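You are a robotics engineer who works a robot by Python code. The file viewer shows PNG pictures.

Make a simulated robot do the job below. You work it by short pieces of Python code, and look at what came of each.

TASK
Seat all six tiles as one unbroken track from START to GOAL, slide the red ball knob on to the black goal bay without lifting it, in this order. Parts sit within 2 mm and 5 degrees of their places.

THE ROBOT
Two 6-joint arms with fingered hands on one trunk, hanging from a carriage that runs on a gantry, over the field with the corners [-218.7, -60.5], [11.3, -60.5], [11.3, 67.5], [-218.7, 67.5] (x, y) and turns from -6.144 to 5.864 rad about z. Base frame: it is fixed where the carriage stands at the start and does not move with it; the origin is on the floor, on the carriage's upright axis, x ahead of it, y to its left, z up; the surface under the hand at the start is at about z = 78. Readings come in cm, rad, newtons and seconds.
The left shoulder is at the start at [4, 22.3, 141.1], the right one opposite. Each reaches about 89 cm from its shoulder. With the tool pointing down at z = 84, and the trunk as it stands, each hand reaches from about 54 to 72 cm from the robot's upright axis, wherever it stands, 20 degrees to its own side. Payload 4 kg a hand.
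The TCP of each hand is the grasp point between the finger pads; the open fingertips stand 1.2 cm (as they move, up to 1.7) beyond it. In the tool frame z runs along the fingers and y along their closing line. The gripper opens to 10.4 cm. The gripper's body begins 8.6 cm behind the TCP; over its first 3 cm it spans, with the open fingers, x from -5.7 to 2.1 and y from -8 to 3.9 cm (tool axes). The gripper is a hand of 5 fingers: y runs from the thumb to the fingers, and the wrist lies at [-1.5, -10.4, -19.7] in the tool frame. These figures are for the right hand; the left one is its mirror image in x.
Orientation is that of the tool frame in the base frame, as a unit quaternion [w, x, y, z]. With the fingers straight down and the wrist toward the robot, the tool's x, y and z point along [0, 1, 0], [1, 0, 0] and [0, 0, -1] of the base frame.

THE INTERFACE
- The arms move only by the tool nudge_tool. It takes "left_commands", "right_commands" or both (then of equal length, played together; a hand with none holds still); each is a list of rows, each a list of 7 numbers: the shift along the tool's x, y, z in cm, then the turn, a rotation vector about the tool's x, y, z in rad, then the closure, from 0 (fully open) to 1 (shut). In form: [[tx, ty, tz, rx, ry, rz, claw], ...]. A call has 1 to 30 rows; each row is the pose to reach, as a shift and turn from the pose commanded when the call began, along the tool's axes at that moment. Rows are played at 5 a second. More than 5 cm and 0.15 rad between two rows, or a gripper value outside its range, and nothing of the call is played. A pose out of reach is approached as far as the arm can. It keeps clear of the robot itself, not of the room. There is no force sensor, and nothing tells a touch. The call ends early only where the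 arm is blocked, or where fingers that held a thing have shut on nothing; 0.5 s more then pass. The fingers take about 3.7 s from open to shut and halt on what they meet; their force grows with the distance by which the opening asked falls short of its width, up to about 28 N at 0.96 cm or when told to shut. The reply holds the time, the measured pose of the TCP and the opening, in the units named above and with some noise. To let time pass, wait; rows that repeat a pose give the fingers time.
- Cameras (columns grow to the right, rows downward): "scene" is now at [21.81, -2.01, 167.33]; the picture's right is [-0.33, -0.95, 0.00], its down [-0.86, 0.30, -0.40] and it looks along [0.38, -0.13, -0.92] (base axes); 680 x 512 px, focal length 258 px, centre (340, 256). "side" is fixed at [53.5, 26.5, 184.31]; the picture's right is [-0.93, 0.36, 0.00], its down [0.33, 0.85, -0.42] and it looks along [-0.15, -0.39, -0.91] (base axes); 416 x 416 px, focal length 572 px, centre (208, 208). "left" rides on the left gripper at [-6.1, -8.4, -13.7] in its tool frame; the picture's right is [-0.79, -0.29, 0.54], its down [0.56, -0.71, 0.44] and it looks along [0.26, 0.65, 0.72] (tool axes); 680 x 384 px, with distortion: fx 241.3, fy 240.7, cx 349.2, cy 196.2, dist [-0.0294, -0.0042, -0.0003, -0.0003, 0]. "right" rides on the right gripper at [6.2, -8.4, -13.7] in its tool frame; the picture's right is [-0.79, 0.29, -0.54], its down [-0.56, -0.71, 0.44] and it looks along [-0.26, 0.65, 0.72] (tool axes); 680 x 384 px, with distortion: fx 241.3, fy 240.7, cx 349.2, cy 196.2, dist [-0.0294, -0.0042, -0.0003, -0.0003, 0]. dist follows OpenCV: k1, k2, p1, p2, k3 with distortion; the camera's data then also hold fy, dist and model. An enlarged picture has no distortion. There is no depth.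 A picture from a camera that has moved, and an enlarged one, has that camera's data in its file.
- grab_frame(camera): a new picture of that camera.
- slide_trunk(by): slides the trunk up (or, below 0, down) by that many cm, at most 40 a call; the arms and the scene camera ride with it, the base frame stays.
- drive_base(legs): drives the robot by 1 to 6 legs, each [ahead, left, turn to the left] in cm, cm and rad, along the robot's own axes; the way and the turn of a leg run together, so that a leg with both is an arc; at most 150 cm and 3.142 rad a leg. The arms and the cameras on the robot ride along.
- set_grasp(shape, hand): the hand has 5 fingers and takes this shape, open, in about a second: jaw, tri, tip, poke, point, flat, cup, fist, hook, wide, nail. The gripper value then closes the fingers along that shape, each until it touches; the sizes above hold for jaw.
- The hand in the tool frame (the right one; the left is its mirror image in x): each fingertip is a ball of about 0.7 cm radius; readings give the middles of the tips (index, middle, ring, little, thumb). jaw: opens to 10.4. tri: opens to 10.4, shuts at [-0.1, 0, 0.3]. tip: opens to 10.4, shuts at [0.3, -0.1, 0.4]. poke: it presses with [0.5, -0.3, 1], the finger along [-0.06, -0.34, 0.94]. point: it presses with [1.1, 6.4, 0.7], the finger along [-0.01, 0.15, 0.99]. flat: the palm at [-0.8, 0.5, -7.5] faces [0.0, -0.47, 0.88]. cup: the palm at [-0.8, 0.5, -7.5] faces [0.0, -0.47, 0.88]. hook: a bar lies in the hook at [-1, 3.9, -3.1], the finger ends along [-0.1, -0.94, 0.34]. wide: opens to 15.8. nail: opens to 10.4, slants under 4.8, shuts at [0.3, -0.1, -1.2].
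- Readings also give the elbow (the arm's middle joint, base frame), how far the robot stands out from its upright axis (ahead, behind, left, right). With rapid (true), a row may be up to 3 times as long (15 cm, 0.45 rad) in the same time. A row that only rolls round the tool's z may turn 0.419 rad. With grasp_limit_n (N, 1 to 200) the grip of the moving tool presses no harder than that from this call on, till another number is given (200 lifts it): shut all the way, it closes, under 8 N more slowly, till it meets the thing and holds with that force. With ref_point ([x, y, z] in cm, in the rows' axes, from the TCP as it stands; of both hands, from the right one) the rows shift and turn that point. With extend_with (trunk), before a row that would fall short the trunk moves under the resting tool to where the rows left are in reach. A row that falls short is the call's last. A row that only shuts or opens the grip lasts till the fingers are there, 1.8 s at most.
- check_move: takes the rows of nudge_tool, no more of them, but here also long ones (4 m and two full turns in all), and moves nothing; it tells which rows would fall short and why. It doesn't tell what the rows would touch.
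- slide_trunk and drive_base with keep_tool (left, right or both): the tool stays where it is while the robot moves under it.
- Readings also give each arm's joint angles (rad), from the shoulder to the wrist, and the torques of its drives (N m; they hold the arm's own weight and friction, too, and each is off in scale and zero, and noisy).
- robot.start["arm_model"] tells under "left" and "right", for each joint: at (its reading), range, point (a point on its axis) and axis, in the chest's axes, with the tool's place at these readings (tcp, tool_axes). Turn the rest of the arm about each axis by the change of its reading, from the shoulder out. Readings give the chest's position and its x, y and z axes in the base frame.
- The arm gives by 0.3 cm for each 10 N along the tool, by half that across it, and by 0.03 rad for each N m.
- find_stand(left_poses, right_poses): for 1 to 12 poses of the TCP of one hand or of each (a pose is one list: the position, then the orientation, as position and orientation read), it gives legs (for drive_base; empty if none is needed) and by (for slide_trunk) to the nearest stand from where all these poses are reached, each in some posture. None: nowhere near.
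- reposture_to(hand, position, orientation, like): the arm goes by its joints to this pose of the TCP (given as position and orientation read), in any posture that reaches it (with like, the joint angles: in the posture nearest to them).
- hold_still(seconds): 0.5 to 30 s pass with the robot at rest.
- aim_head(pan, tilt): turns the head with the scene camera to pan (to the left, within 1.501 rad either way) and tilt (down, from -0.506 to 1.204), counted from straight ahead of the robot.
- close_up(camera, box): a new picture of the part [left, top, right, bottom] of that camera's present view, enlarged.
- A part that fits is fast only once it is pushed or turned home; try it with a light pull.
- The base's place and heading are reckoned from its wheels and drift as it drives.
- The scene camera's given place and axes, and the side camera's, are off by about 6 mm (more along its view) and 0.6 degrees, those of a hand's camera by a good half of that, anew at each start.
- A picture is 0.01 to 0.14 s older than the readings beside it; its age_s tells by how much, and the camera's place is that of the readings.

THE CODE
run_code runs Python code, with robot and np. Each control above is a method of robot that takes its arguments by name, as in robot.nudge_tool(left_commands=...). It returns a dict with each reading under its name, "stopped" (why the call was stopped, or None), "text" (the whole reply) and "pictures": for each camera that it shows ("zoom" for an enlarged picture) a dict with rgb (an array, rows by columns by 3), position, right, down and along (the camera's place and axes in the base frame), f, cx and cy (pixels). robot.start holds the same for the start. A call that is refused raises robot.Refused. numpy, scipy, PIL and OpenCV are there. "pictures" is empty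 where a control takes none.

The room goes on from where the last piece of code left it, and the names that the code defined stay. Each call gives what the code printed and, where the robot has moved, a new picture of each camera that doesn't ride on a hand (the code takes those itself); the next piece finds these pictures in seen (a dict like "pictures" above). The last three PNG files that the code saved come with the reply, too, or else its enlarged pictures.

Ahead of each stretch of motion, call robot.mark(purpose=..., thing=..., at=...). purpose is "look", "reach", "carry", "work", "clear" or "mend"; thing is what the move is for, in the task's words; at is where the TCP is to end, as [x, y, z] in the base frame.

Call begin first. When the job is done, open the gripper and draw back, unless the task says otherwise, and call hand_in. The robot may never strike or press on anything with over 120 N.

Request:
begin()

```text
The code runs in /workdir/runs/start0.
time_s: 0.0
left_position: [59.25, 42.35, 101.66]
left_orientation: [0.0, 0.708, 0.707, 0.0]
left_width: 10.39
left_shape: jaw
left_fingertips: [[-1.17, 5.76, 0.33], [1.0, 5.93, 0.4], [3.06, 5.9, 0.0], [5.46, 5.52, -1.79], [0.08, -5.91, 0.22]]
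left_joint angles: [0.398, 0.41, 0.0, 1.531, 0.414, -1.286, -0.017]
left_joint torques: [14.66, 8.2, -0.07, 6.43, -0.74, 0.79, -0.1]
left_elbow: [18.97, 35.97, 113.37]
right_position: [39.52, -33.65, 103.98]
right_orientation: [0.0, 0.707, 0.708, 0.0]
right_width: 10.37
right_shape: jaw
right_fingertips: [[1.08, 5.79, 0.31], [-0.98, 5.94, 0.4], [-3.06, 5.91, -0.06], [-5.47, 5.51, -1.8], [-0.05, -5.9, 0.27]]
right_joint angles: [-0.23, 0.494, 0.0, 2.358, 0.312, -1.428, 0.346]
right_joint torques: [5.21, 5.7, -0.13, 4.57, -0.94, 0.85, -0.01]
right_elbow: [0.2, -38.44, 110.75]
trunk travel left (down, up): [-66.4, 13.6]
robot x, y, heading: [0.2, 0.06, -0.002]
stands out: [66.8, 9.4, 48.7, 45.9]
chest position: [0.06, -0.05, 141.08]
chest axes: [[1.0, 0.0, 0.0], [0.0, 1.0, 0.0], [0.0, 0.0, 1.0]]
head pan, tilt: [-0.333, 1.155]
at 0 s; pictures: scene, side
```

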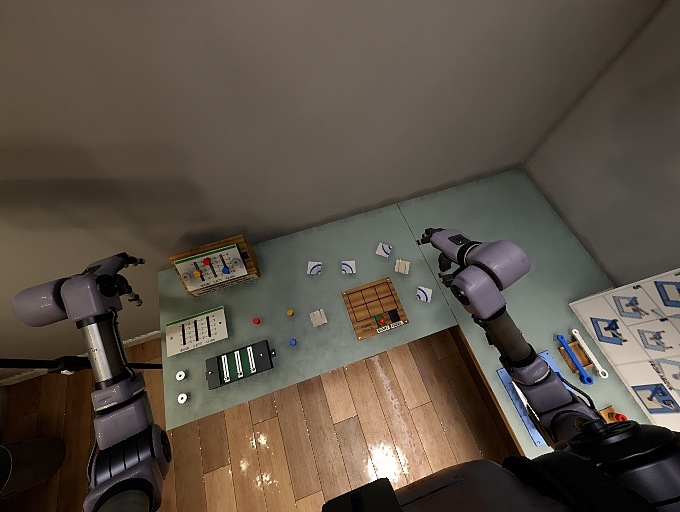

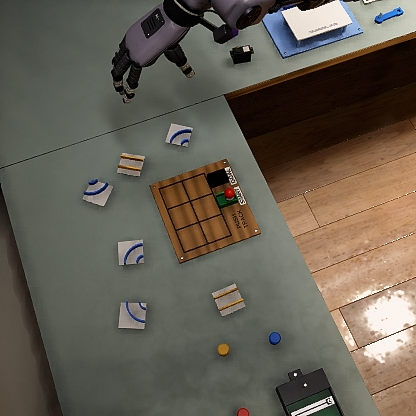

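```python
from PIL import Image
import json
print(robot.start.keys())
print(robot.start['arm_model'])
for k,v in robot.start['pictures'].items():
    print(k,{a:b for a,b in v.items() if a!='rgb'})
def sv(p,n):
    Image.fromarray(p['rgb']).save(n)
Z={}
r=robot.close_up(camera='side',box=[140,145,270,275]); Z['side_board']=r['pictures']['zoom']; sv(Z['side_board'],'a.png'); print(r['text'])
r=robot.close_up(camera='scene',box=[330,265,420,350]); Z['scene_board']=r['pictures']['zoom']; sv(Z['scene_board'],'b.png')
r=robot.close_up(camera='side',box=[65,110,285,340]); Z['side_all']=r['pictures']['zoom']; sv(Z['side_all'],'c.png')
for k,v in Z.items():
    print(k,v['rgb'].shape,{a:b for a,b in v.items() if a!='rgb'})
```

```text
dict_keys(['stopped', 'text', 'time_s', 'left_position', 'left_orientation', 'left_width', 'left_shape', 'left_fingertips', 'left_joint angles', 'left_joint torques', 'left_elbow', 'right_position', 'right_orientation', 'right_width', 'right_shape', 'right_fingertips', 'right_joint angles', 'right_joint torques', 'right_elbow', 'trunk travel left (down, up)', 'robot x, y, heading', 'stands out', 'chest position', 'chest axes', 'head pan, tilt', 'pictures', 'arm_model'])
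{'left': {'at': [0.39846, 0.40963, 0.0, 1.53048, 0.41382, -1.28648, -0.01658], 'range': [[-1.15192, 2.96706], [-0.40143, 2.56563], [0.0, 0.0], [0.03491, 2.51327], [-2.86234, 2.86234], [-2.00713, 2.00713], [-3.00197, 3.00197]], 'point': [[4.0, 15.24, 0.0], [4.0, 22.3, 0.0], [7.67, 26.41, -8.73], [19.04, 36.0, -27.92], [29.24, 37.37, -27.03], [48.8, 43.96, -19.66], [52.11, 43.96, -24.05]], 'axis': [[0.0, -1.0, 0.0], [0.9217, 0.0, 0.3879], [0.0, 0.0, 0.0], [0.1545, -0.9173, -0.3671], [-0.9353, -0.016, -0.3536], [0.0134, -0.9999, 0.0099], [-0.6019, -0.0001, 0.7986]], 'slides': [False, False, False, False, False, False, False], 'tcp': [59.25, 42.46, -39.39], 'tool_axes': [[-0.0001, 1.0, 0.0001], [1.0, 0.0001, 0.0001], [0.0001, 0.0001, -1.0]]}, 'right': {'at': [-0.23021, 0.49428, 0.0, 2.35742, 0.31189, -1.42716, 0.34558], 'range': [[-1.15192, 2.96706], [-0.40143, 2.56563], [0.0, 0.0], [0.03491, 2.51327], [-2.86234, 2.86234], [-2.00713, 2.00713], [-3.00197, 3.00197]], 'point': [[4.0, -15.23, 0.0], [4.0, -22.3, 0.0], [1.93, -27.2, -8.85], [0.04, -38.63, -30.18], [9.89, -36.32, -28.1], [29.02, -35.15, -17.46], [32.33, -35.15, -21.85]], 'axis': [[0.0, -1.0, 0.0], [-0.9736, 0.0, 0.2281], [0.0, 0.0, 0.0], [0.1082, -0.8803, 0.4619], [0.8298, 0.3359, 0.4457], [0.271, -0.9406, 0.2044], [0.6017, -0.0002, -0.7988]], 'slides': [False, False, False, False, False, False, False], 'tcp': [39.46, -33.66, -37.19], 'tool_axes': [[-0.0004, 1.0, -0.0005], [1.0, 0.0004, -0.0002], [-0.0002, -0.0005, -1.0]]}}
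scene {'position': array([ 21.81,  -2.01, 167.33]), 'right': array([-0.3267, -0.9451,  0.    ]), 'down': array([-0.865,  0.299, -0.403]), 'along': array([ 0.3809, -0.1317, -0.9152]), 'f': 258.2, 'cx': 340.0, 'cy': 256.0, 'age_s': 0.047}
right {'position': array([ 31.02, -27.35, 117.65]), 'right': array([ 0.2877, -0.7884,  0.5436]), 'down': array([-0.706 , -0.5582, -0.436 ]), 'along': array([ 0.6472, -0.2583, -0.7173]), 'f': 241.3, 'cx': 349.2, 'cy': 196.2, 'fy': 240.7, 'dist': array([-0.0294, -0.0042, -0.0003, -0.0003,  0.    ]), 'model': 'radial', 'age_s': 0.024}
left {'position': array([ 50.83,  36.36, 115.35]), 'right': array([-0.2893, -0.7886, -0.5427]), 'down': array([-0.7051,  0.5589, -0.4364]), 'along': array([ 0.6474,  0.2565, -0.7177]), 'f': 241.3, 'cx': 349.2, 'cy': 196.2, 'fy': 240.7, 'dist': array([-0.0294, -0.0042, -0.0003, -0.0003,  0.    ]), 'model': 'radial', 'age_s': 0.024}
side {'position': array([ 53.5 ,  26.5 , 184.31]), 'right': array([-0.9317,  0.3632,  0.    ]), 'down': array([ 0.3302,  0.8471, -0.4165]), 'along': array([-0.1513, -0.388 , -0.9091]), 'f': 571.5, 'cx': 208.0, 'cy': 208.0, 'age_s': 0.013}
3.20 times; it has an f, cx and cy of its own
side_board (416, 416, 3) {'position': array([ 53.5 ,  26.5 , 184.31]), 'right': array([-0.9317,  0.3632,  0.    ]), 'down': array([ 0.3302,  0.8471, -0.4165]), 'along': array([-0.1513, -0.388 , -0.9091]), 'f': 1828.7, 'cx': 217.6, 'cy': 201.6, 'age_s': 0.013}
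scene_board (512, 680, 3) {'position': array([ 21.81,  -2.01, 167.33]), 'right': array([-0.3267, -0.9451,  0.    ]), 'down': array([-0.865,  0.299, -0.403]), 'along': array([ 0.3809, -0.1317, -0.9152]), 'f': 1555.2, 'cx': 129.2, 'cy': -54.2, 'age_s': 0.047}
side_all (416, 416, 3) {'position': array([ 53.5 ,  26.5 , 184.31]), 'right': array([-0.9317,  0.3632,  0.    ]), 'down': array([ 0.3302,  0.8471, -0.4165]), 'along': array([-0.1513, -0.388 , -0.9091]), 'f': 1033.6, 'cx': 267.7, 'cy': 177.3, 'age_s': 0.013}
at 0 s; pictures: a.png, b.png, c.png
```

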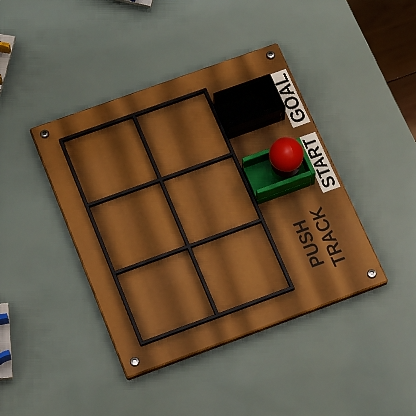

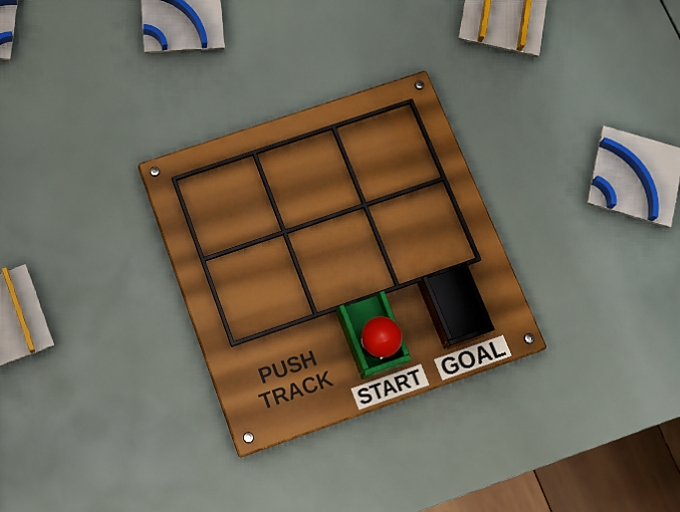

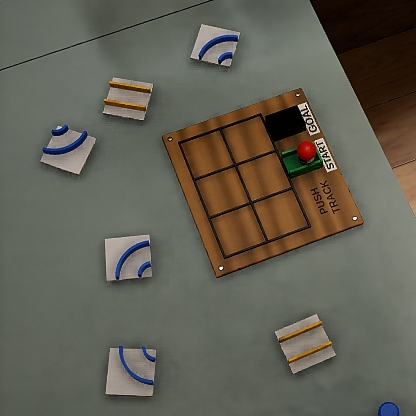

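```python
import cv2
def ray(p,u,v):
    if 'dist' in p and p.get('dist') is not None:
        K=np.array([[p['f'],0,p['cx']],[0,p.get('fy',p['f']),p['cy']],[0,0,1]])
        x,y=cv2.undistortPoints(np.array([[[u,v]]],float),K,np.array(p['dist']))[0,0]
    else:
        x=(u-p['cx'])/p['f']; y=(v-p['cy'])/p.get('fy',p['f'])
    d=p['along']+x*p['right']+y*p['down']
    return d/np.linalg.norm(d)
def hit(p,u,v,z):
    d=ray(p,u,v); return p['position']+d*(z-p['position'][2])/d[2]
def proj(p,X):
    X=np.atleast_2d(np.array(X,float))-p['position']
    z=X@p['along']; x=X@p['right']/z; y=X@p['down']/z
    if p.get('dist') is not None:
        k1,k2,p1,p2,k3=p['dist']; r2=x*x+y*y; s=1+k1*r2+k2*r2*r2+k3*r2**3
        x,y=x*s+2*p1*x*y+p2*(r2+2*x*x), y*s+p1*(r2+2*y*y)+2*p2*x*y
    return np.stack([p['cx']+p['f']*x,p['cy']+p.get('fy',p['f'])*y],-1)
def tri(obs):
    A=np.zeros((3,3));b=np.zeros(3)
    for p,u,v in obs:
        d=ray(p,u,v);M=np.eye(3)-np.outer(d,d);A+=M;b+=M@p['position']
    X=np.linalg.solve(A,b)
    return X,[np.linalg.norm(np.cross(X-p['position'],ray(p,u,v))) for p,u,v in obs]
np.set_printoptions(precision=3,suppress=True,linewidth=150)
side_px={'A':(179,135),'B':(131,164),'C':(98,192),'D':(131,252),'E':(133,315),'F':(228,299)}
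scene_px={'A':(424,294),'B':(402,266),'C':(384,250),'D':(349,267),'E':(314,268),'F':(318,317)}
ims=[];ims2=[]
for k in side_px:
    u,v=side_px[k]
    Z['side'+k]=robot.close_up(camera='side',box=[u-34,v-34,u+35,v+35])['pictures']['zoom']
    u,v=scene_px[k]
    Z['scene'+k]=robot.close_up(camera='scene',box=[u-40,v-30,u+40,v+30])['pictures']['zoom']
    ims.append(cv2.resize(Z['side'+k]['rgb'][68:348,68:348],(420,420),interpolation=cv2.INTER_CUBIC)); ims2.append(cv2.resize(Z['scene'+k]['rgb'][256-84:256+84,340-84:340+84],(420,420),interpolation=cv2.INTER_CUBIC))
Image.fromarray(np.vstack([np.hstack(ims[:3]),np.hstack(ims[3:])])).save('a.png')
Image.fromarray(np.vstack([np.hstack(ims2[:3]),np.hstack(ims2[3:])])).save('b.png')
sv(robot.grab_frame(camera='right')['pictures']['right'],'c.png')
for a,b in [((44,134),(420,85)),((270,55),(528,339)),((372,274),(248,438)),((135,362),(154,172))]:
    print(tri([(Z['side_board'],*a),(Z['scene_board'],*b)]), hit(Z['side_board'],*a,78.8),hit(Z['scene_board'],*b,78.8))
```

```text
(array([ 44.65 , -28.467,  76.801]), [np.float64(0.38722605805976595), np.float64(0.38722605805974786)]) [ 44.639 -27.074  78.8  ] [ 44.368 -28.222  78.8  ]
(array([ 28.614, -28.236,  77.189]), [np.float64(0.258420292405743), np.float64(0.2584202924057286)]) [ 28.865 -27.176  78.8  ] [ 28.636 -27.988  78.8  ]
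(array([ 28.674, -11.147,  77.51 ]), [np.float64(0.34566508610594576), np.float64(0.3456650861059594)]) [ 28.776 -10.41   78.8  ] [ 28.787 -11.287  78.8  ]
(array([ 44.647, -11.215,  77.314]), [np.float64(0.41801035346007853), np.float64(0.4180103534600809)]) [ 44.546 -10.332  78.8  ] [ 44.527 -11.399  78.8  ]
at 0 s; pictures: a.png, b.png, c.png
```

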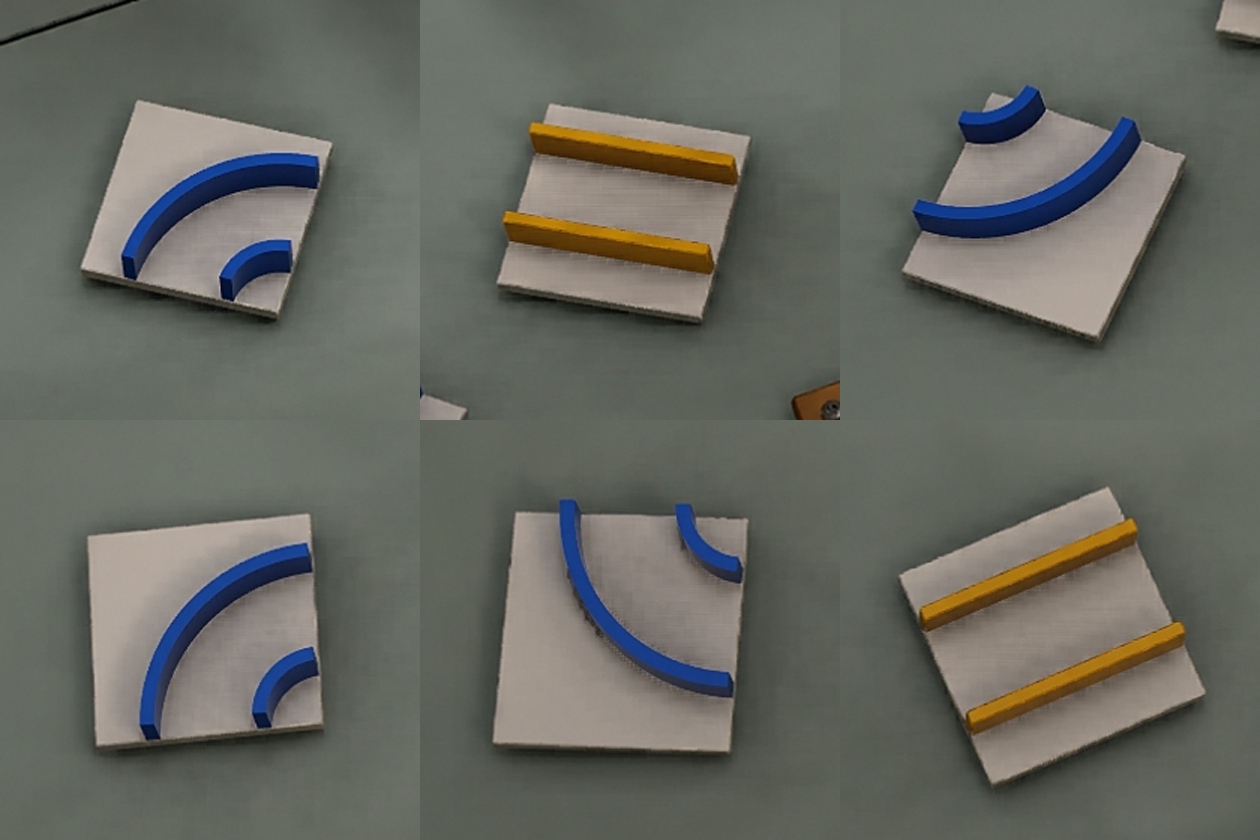

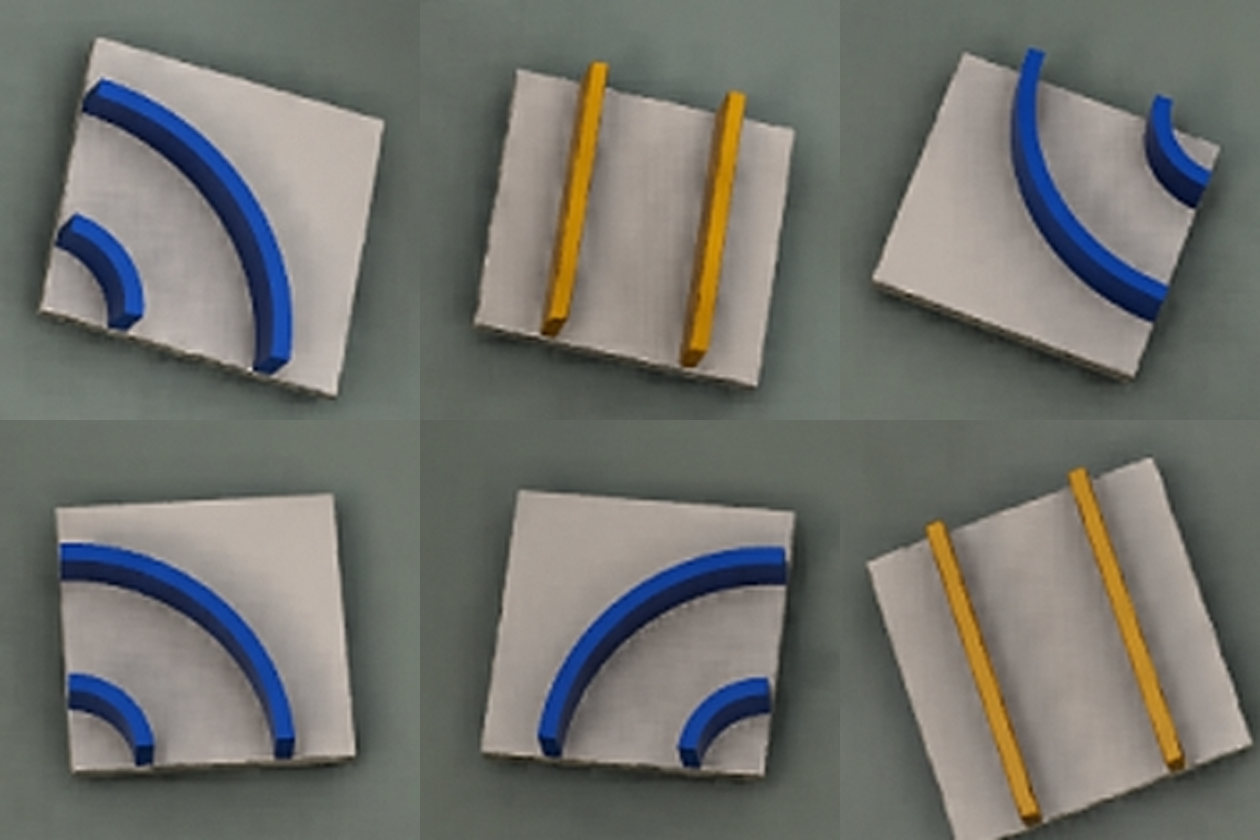

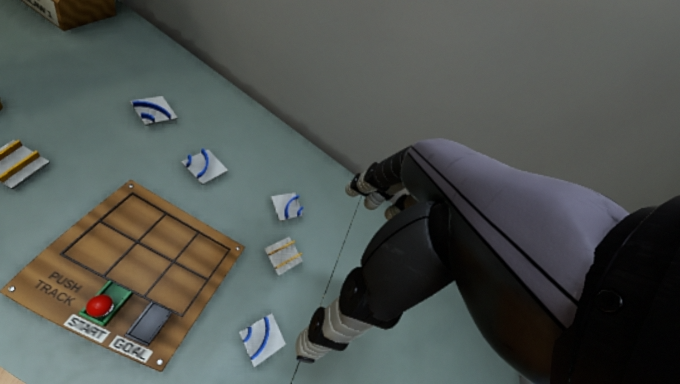

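```python
def cu(cam,box): 
    r=robot.close_up(camera=cam,box=[int(round(b)) for b in box]); return r['pictures']['zoom']
def svs(p,n,s=2):
    Image.fromarray(cv2.resize(p['rgb'],None,fx=s,fy=s,interpolation=cv2.INTER_CUBIC)).save(n)
Z['r0_board']=cu('right',[0,175,360,380]); svs(Z['r0_board'],'a.png')
Z['r0_knob']=cu('right',[65,275,190,346]); svs(Z['r0_knob'],'b.png')
Z['r0_A']=cu('right',[205,307,320,372]); svs(Z['r0_A'],'c.png')
for k in ['r0_board','r0_knob','r0_A']:
    v=Z[k];print(k,v['rgb'].shape,{a:b for a,b in v.items() if a!='rgb'})
```

```text
r0_board (385, 680, 3) {'position': array([ 31.02, -27.35, 117.65]), 'right': array([ 0.288, -0.788,  0.544]), 'down': array([-0.706, -0.558, -0.436]), 'along': array([ 0.647, -0.258, -0.717]), 'f': 370.6, 'cx': 661.3, 'cy': 36.0, 'age_s': 0.024}
r0_knob (385, 680, 3) {'position': array([ 31.02, -27.35, 117.65]), 'right': array([ 0.288, -0.788,  0.544]), 'down': array([-0.706, -0.558, -0.436]), 'along': array([ 0.647, -0.258, -0.717]), 'f': 1119.4, 'cx': 1431.1, 'cy': -373.1, 'age_s': 0.024}
r0_A (385, 680, 3) {'position': array([ 31.02, -27.35, 117.65]), 'right': array([ 0.288, -0.788,  0.544]), 'down': array([-0.706, -0.558, -0.436]), 'along': array([ 0.647, -0.258, -0.717]), 'f': 1323.4, 'cx': 828.9, 'cy': -614.0, 'age_s': 0.024}
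at 0 s; pictures: a.png, b.png, c.png
```

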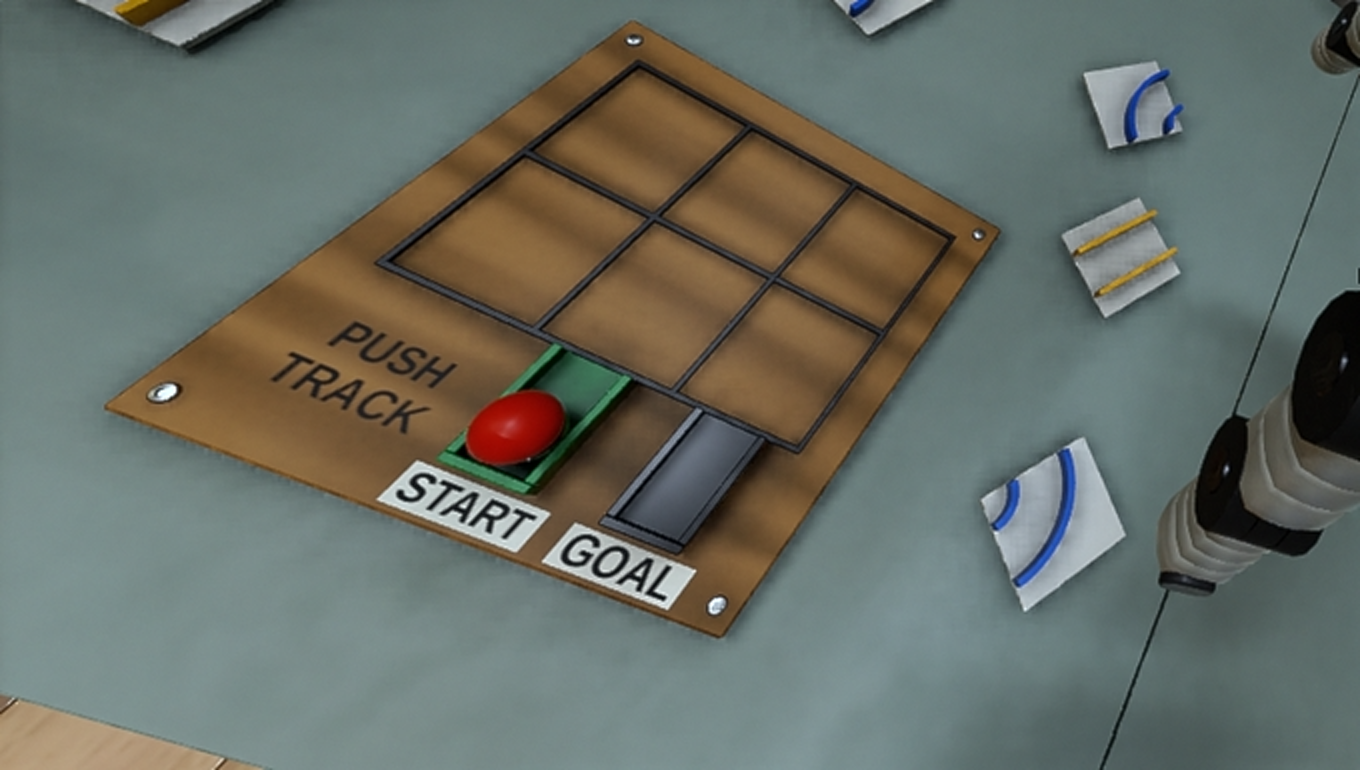

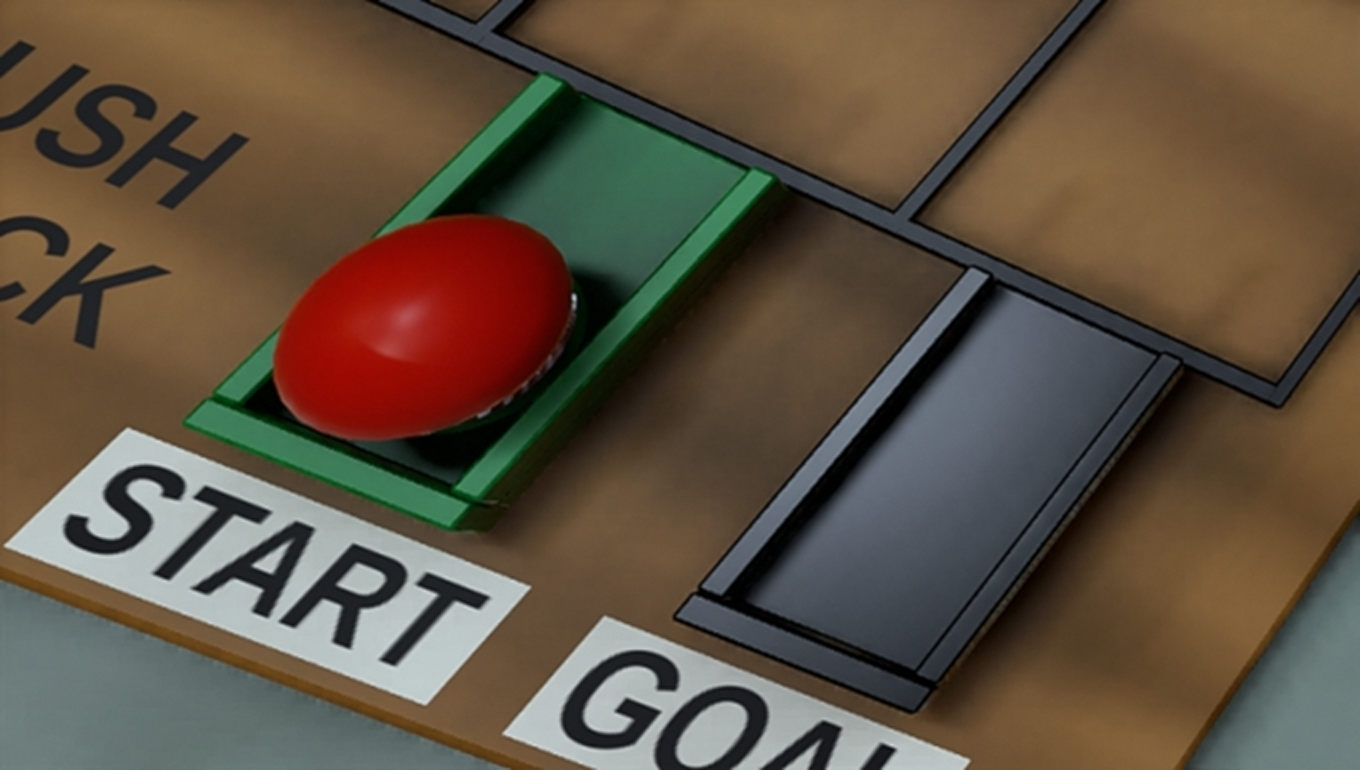

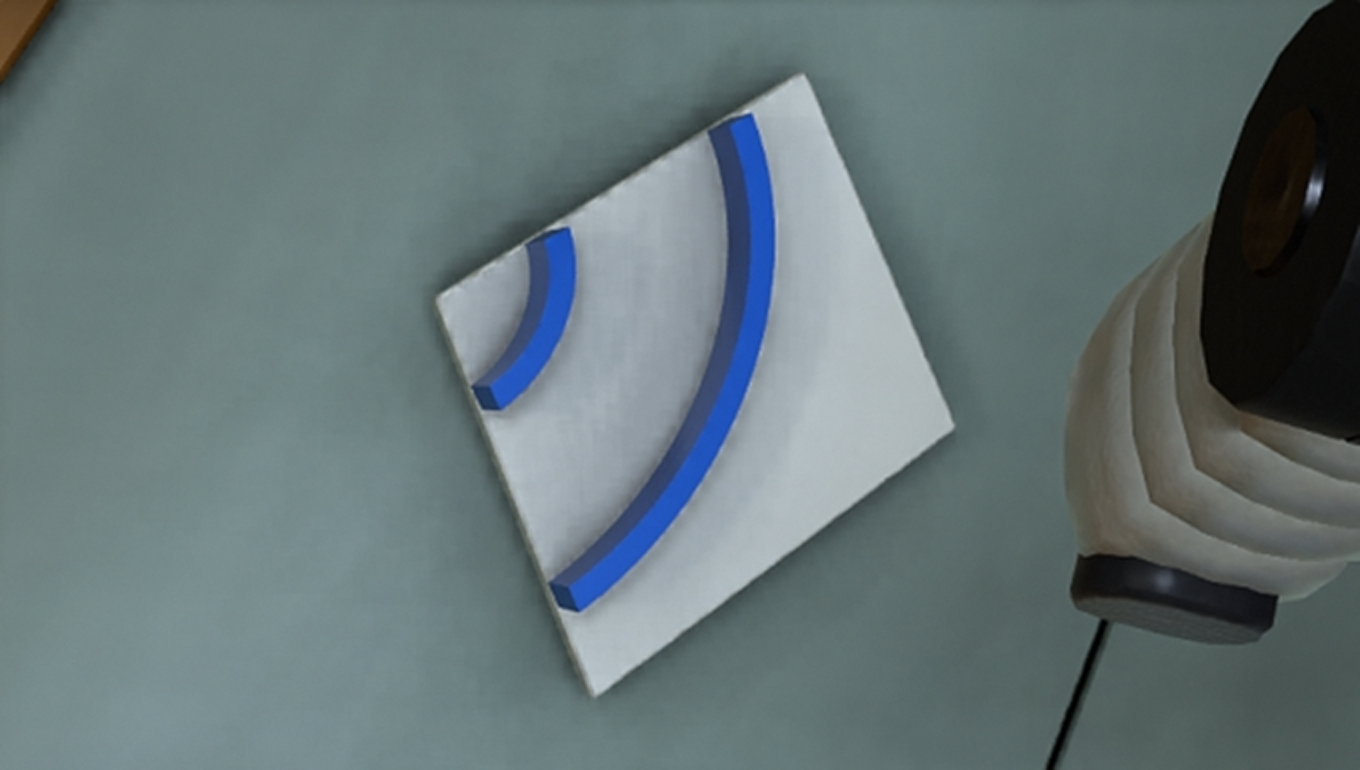

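```python
Z['r0_fing']=cu('right',[320,150,450,224]); svs(Z['r0_fing'],'a.png')
Z['side_hand']=cu('side',[100,15,205,115]); svs(Z['side_hand'],'b.png',2.5)
rp={'B':(284,256),'C':(287,207),'D':(204,166),'E':(153,110),'F':(20,163)}
ims=[]
for k,(u,v) in rp.items():
    u=max(u,57)
    Z['r0_'+k]=cu('right',[u-56,v-32,u+57,v+32]); ims.append(Z['r0_'+k]['rgb'])
ims.append(Z['r0_A']['rgb'])
Image.fromarray(np.vstack([np.hstack(ims[i:i+2]) for i in (0,2,4)])).save('c.png')
print([i.shape for i in ims])
```

```text
[(385, 680, 3), (385, 680, 3), (385, 680, 3), (385, 680, 3), (385, 680, 3), (385, 680, 3)]
at 0 s; pictures: a.png, b.png, c.png
```

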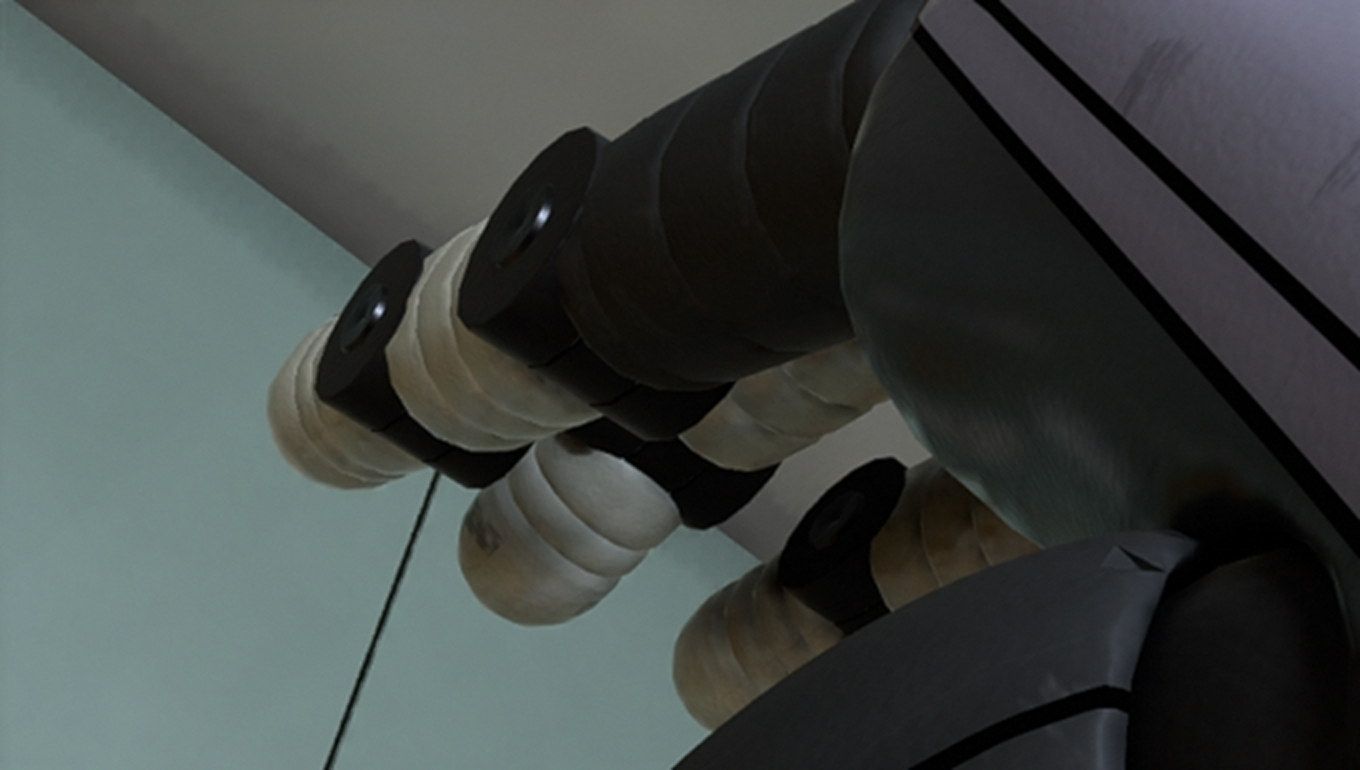

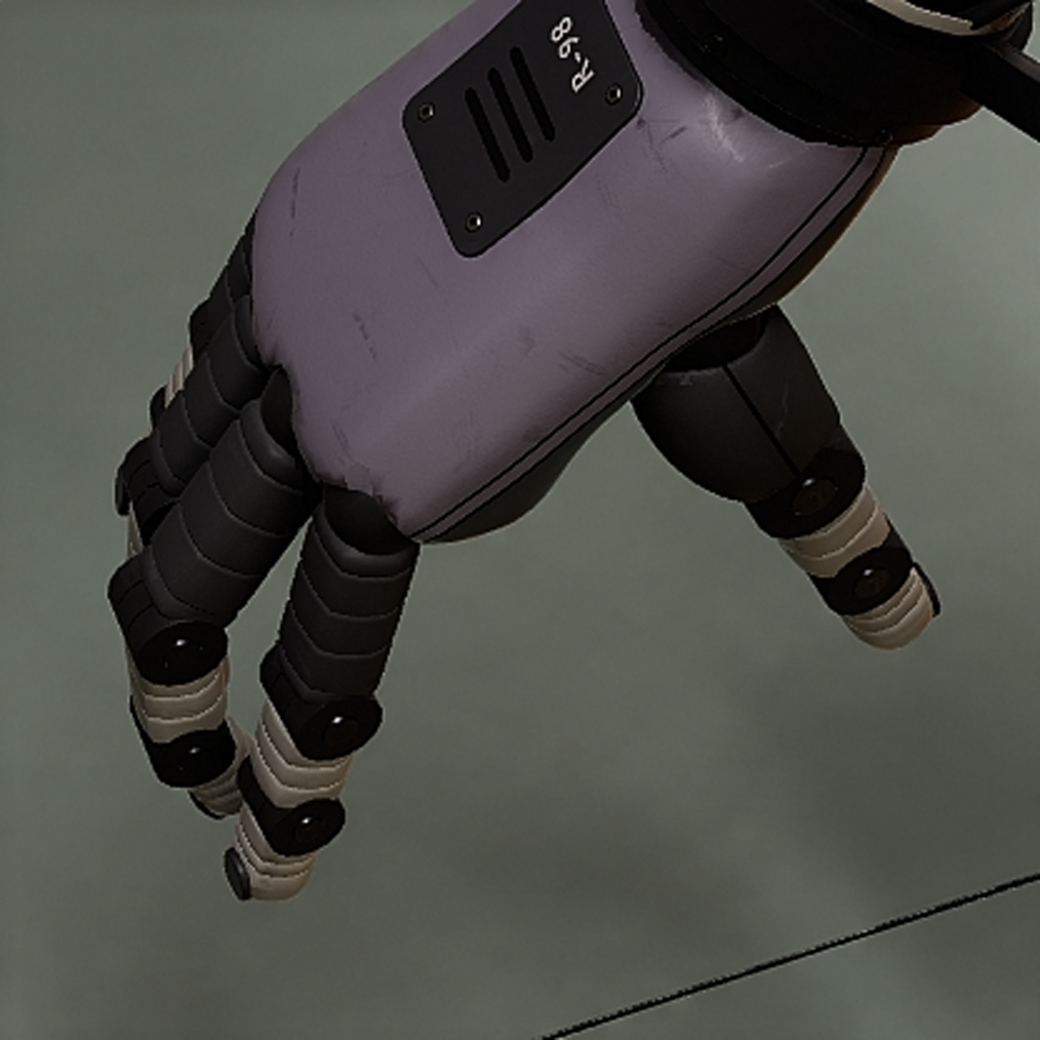

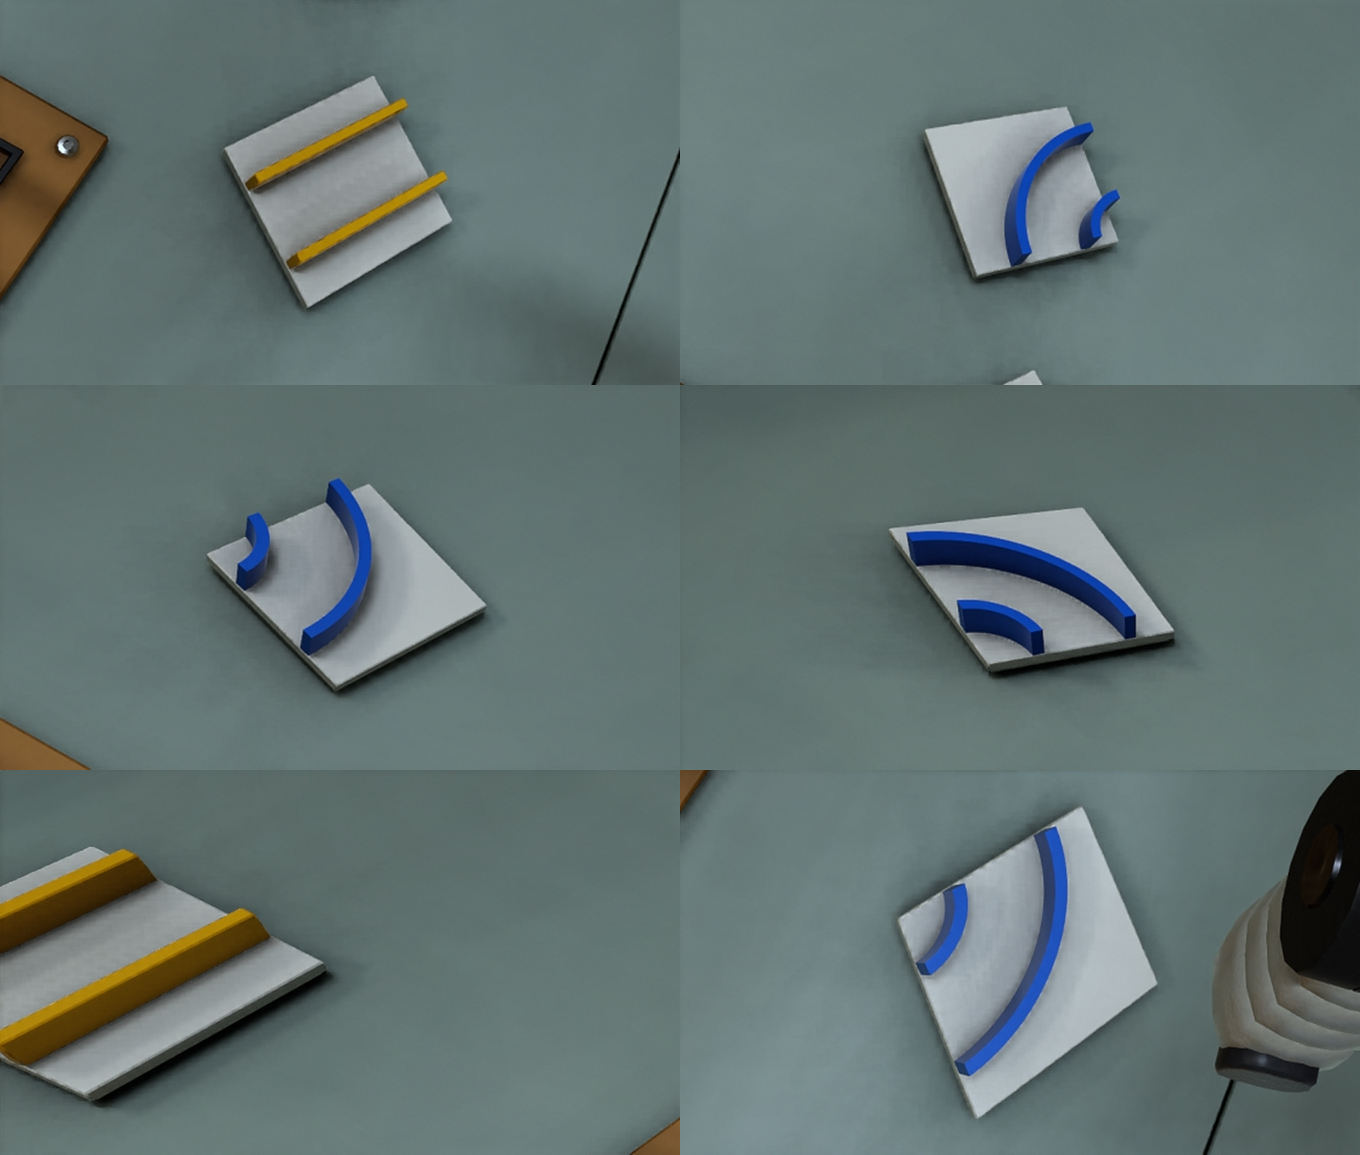

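```python
from scipy.optimize import least_squares
from scipy.spatial.transform import Rotation as Rot
def Rz(a): return np.array([[np.cos(a),-np.sin(a),0],[np.sin(a),np.cos(a),0],[0,0,1]])
sd={'A':[(277,314),(332,143),(137,100),(81,269)],'B':[(498,284),(701,317),(751,137),(550,103)],'C':[(992,93),(902,271),(1100,337),(1186,156)],'D':[(323,724),(309,514),(88,536),(97,745)],'E':[(748,519),(516,512),(494,743),(730,751)],'F':[(993,783),(1205,692),(1108,487),(899,576)]}
sc={'A':[(40,308),(336,394),(384,121),(97,38)],'B':[(518,69),(476,321),(757,384),(794,129)],'C':[(1219,146),(964,53),(873,277),(1134,377)],'D':[(72,771),(356,755),(332,493),(56,508)],'E':[(765,774),(795,512),(519,490),(482,751)],'F':[(867,563),None,(1251,744),(1152,458)]}
rr={'B':[(374,76),(225,149),(307,307),(452,221)],'C':[(1117,241),(1067,107),(925,130),(977,276)],'D':[(207,555),(336,686),(486,605),(369,484)],'E':[(988,665),(1174,631),(1083,508),(889,529)],'F':[(92,847),None,(90,1094),(325,963)],'A':[(899,917),(977,1118),(1157,983),(1082,807)]}
OB=[]
for k in 'ABCDEF':
    for i in range(4):
        U,V=sd[k][i]; OB.append(('side','side'+k,('t',k,i),68+(U%420+.5)/1.5-.5,68+(V%420+.5)/1.5-.5))
        if sc[k][i]: U,V=sc[k][i]; OB.append(('scene','scene'+k,('t',k,i),256+(U%420+.5)/2.5-.5,172+(V%420+.5)/2.5-.5))
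        if rr[k][i]: U,V=rr[k][i]; OB.append(('right','r0_'+k,('t',k,i),U%680,V%385))
gn={'r0_board':[[(383,263),(537,331),(676,393),(798,448)],[(526,152),(655,217),(774,278),(883,333)],[(639,65),(749,127),(853,185),(952,237)]],
'side_board':[[(293,289),(263,222),(235,155),(207,90)],[(218,316),(190,247),(162,181),(135,115)],[(142,344),(116,274),(89,206),(62,140)]],
'scene_board':[[(233,344),(316,315),(398,287),(479,260)],[(203,259),(285,232),(365,205),(444,179)],[(174,179),(255,153),(334,127),(412,101)]]}
scr={'r0_board':[(978,234),(716,605),(164,392),(633,40)],'side_board':[(44,134),(270,55),(372,274),(135,362)],'scene_board':[(420,85),(528,339),(248,438),(154,172)]}
for n,c,s in [('r0_board','right',2),('side_board','side',1),('scene_board','scene',1)]:
    for i in range(3):
        for j in range(4):
            U,V=gn[n][i][j]; OB.append((c,n,('g',i,j),(U+.5)/s-.5,(V+.5)/s-.5))
    for i in range(4):
        U,V=scr[n][i]; OB.append((c,n,('s',i,0),(U+.5)/s-.5,(V+.5)/s-.5))
def corr(p,e):
    M=np.stack([p['right'],p['down'],p['along']],1)
    U_,_,Vt=np.linalg.svd(M); M=U_@Vt
    q=dict(p); q['position']=p['position']+M@e[:3]
    M2=M@Rot.from_rotvec(e[3:]).as_matrix()
    q['right'],q['down'],q['along']=M2.T
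    q['cx']=p['cx']-0.5;q['cy']=p['cy']-0.5
    return q
CS=np.array([[-1,-1,0],[1,-1,0],[1,1,0],[-1,1,0]])*.5
def unpack(x):
    E={'side':x[0:6],'scene':x[6:12],'right':x[12:18]}
    T={k:x[18+3*i:21+3*i] for i,k in enumerate('ABCDEF')}
    s,zt,bx,by,ba,zg,pitch,zs=x[36:44]
    return E,T,s,zt,bx,by,ba,zg,pitch,zs,x[44:52].reshape(4,2)
def res(x):
    E,T,s,zt,bx,by,ba,zg,pitch,zs,S=unpack(x)
    out=[];cache={}
    for c,n,(t,a,b),u,v in OB:
        if n not in cache: cache[n]=corr(Z[n],E[c])
        if t=='t': X=Rz(T[a][2])@CS[b]*s+[T[a][0],T[a][1],zt]
        elif t=='g': X=Rz(ba)@np.array([(a-1)*pitch,(1.5-b)*pitch,0])+[bx,by,zg]
        else: X=[*S[a],zs]
        out+=list((proj(cache[n],X)[0]-[u,v])/0.7)
    for c,k in (('side',1),('scene',1),('right',.55)):
        out+=list(E[c]/(k*np.array([.4,.4,.7,.007,.007,.007])))
    return np.array(out)
x0=np.zeros(52)
for i,k in enumerate('ABCDEF'):
    P=np.array([hit(Z['side'+k],o[3],o[4],77.5) for o in OB if o[1]=='side'+k])
    d=P[1]-P[0];x0[18+3*i:21+3*i]=[*P.mean(0)[:2],np.arctan2(d[1],d[0])]
x0[36:44]=[4.4,78.3,39,-19.5,0,78.6,4.8,78.4]; x0[44:]=[44.6,-28,28.6,-28,28.6,-11,44.6,-11]
sol=least_squares(res,x0); E,T,s,zt,bx,by,ba,zg,pitch,zs,S=unpack(sol.x)
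print(np.sqrt(np.mean(sol.fun**2)),np.abs(sol.fun).max());print(E);print({k:(v[:2],np.degrees(v[2])) for k,v in T.items()});print(s,zt,bx,by,np.degrees(ba),zg,pitch,zs,S)
sig=np.sqrt(np.diag(np.linalg.inv(sol.jac.T@sol.jac)));print(sig[36:44])
cc=lambda n:corr(Z[n],E['side' if n.startswith('side') else 'scene' if n.startswith('scene') else 'right'])
print('ball',tri([(cc('side_board'),286,155),(cc('scene_board'),381.5,337),(cc('r0_knob'),213,163)]))
```

```text
0.8221173744183945 3.205636756964298
{'side': array([ 0.004, -0.209,  0.156,  0.003, -0.001,  0.009]), 'scene': array([-0.428,  0.185, -0.069, -0.001,  0.002, -0.003]), 'right': array([ 0.075,  0.02 ,  0.121, -0.001, -0.001, -0.003])}
{'A': (array([ 35.047, -37.976]), np.float64(-126.50446280175706)), 'B': (array([ 47.11 , -34.966]), np.float64(147.3723473057098)), 'C': (array([ 55.603, -31.13 ]), np.float64(48.36683571466862)), 'D': (array([ 53.43 , -16.112]), np.float64(-105.7289760355063)), 'E': (array([57.141, -3.991]), np.float64(-23.68600251482015)), 'F': (array([39.199, -0.04 ]), np.float64(-178.06422204666538))}
4.8861339200306615 78.10170745550997 38.540120507330755 -19.623851731060615 -0.45035817648942755 78.18563946012621 5.00935536248998 78.13756514155325 [[ 44.337 -28.094]
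 [ 28.47  -27.962]
 [ 28.571 -11.099]
 [ 44.421 -11.18 ]]
[0.035 0.461 0.233 0.197 0.003 0.461 0.036 0.463]
ball (array([ 30.948, -19.546,  80.981]), [np.float64(0.0402058547647783), np.float64(0.014989190499111637), np.float64(0.038331880994400734)])
at 0 s; pictures: none, as the robot has not moved
```

```python
def crop(p,box,s=4,g=1.0):
    l,t,r,b=box; im=p['rgb'][t:b,l:r]
    im=(255*(im/255.)**g).astype(np.uint8)
    return cv2.resize(im,None,fx=s,fy=s,interpolation=cv2.INTER_CUBIC)
Image.fromarray(crop(Z['r0_E'],(190,105,520,305),4,.7)).save('a.png')
Image.fromarray(crop(Z['r0_F'],(0,60,345,350),4,.7)).save('b.png')
Z['r0_corner']=cu('right',[45,190,158,254]);Z['r0_corner2']=cu('right',[30,225,143,289])
Image.fromarray(crop(Z['r0_corner2'],(100,40,500,300),3,.6)).save('c.png')
```

```text
at 0 s; pictures: a.png, b.png, c.png
```

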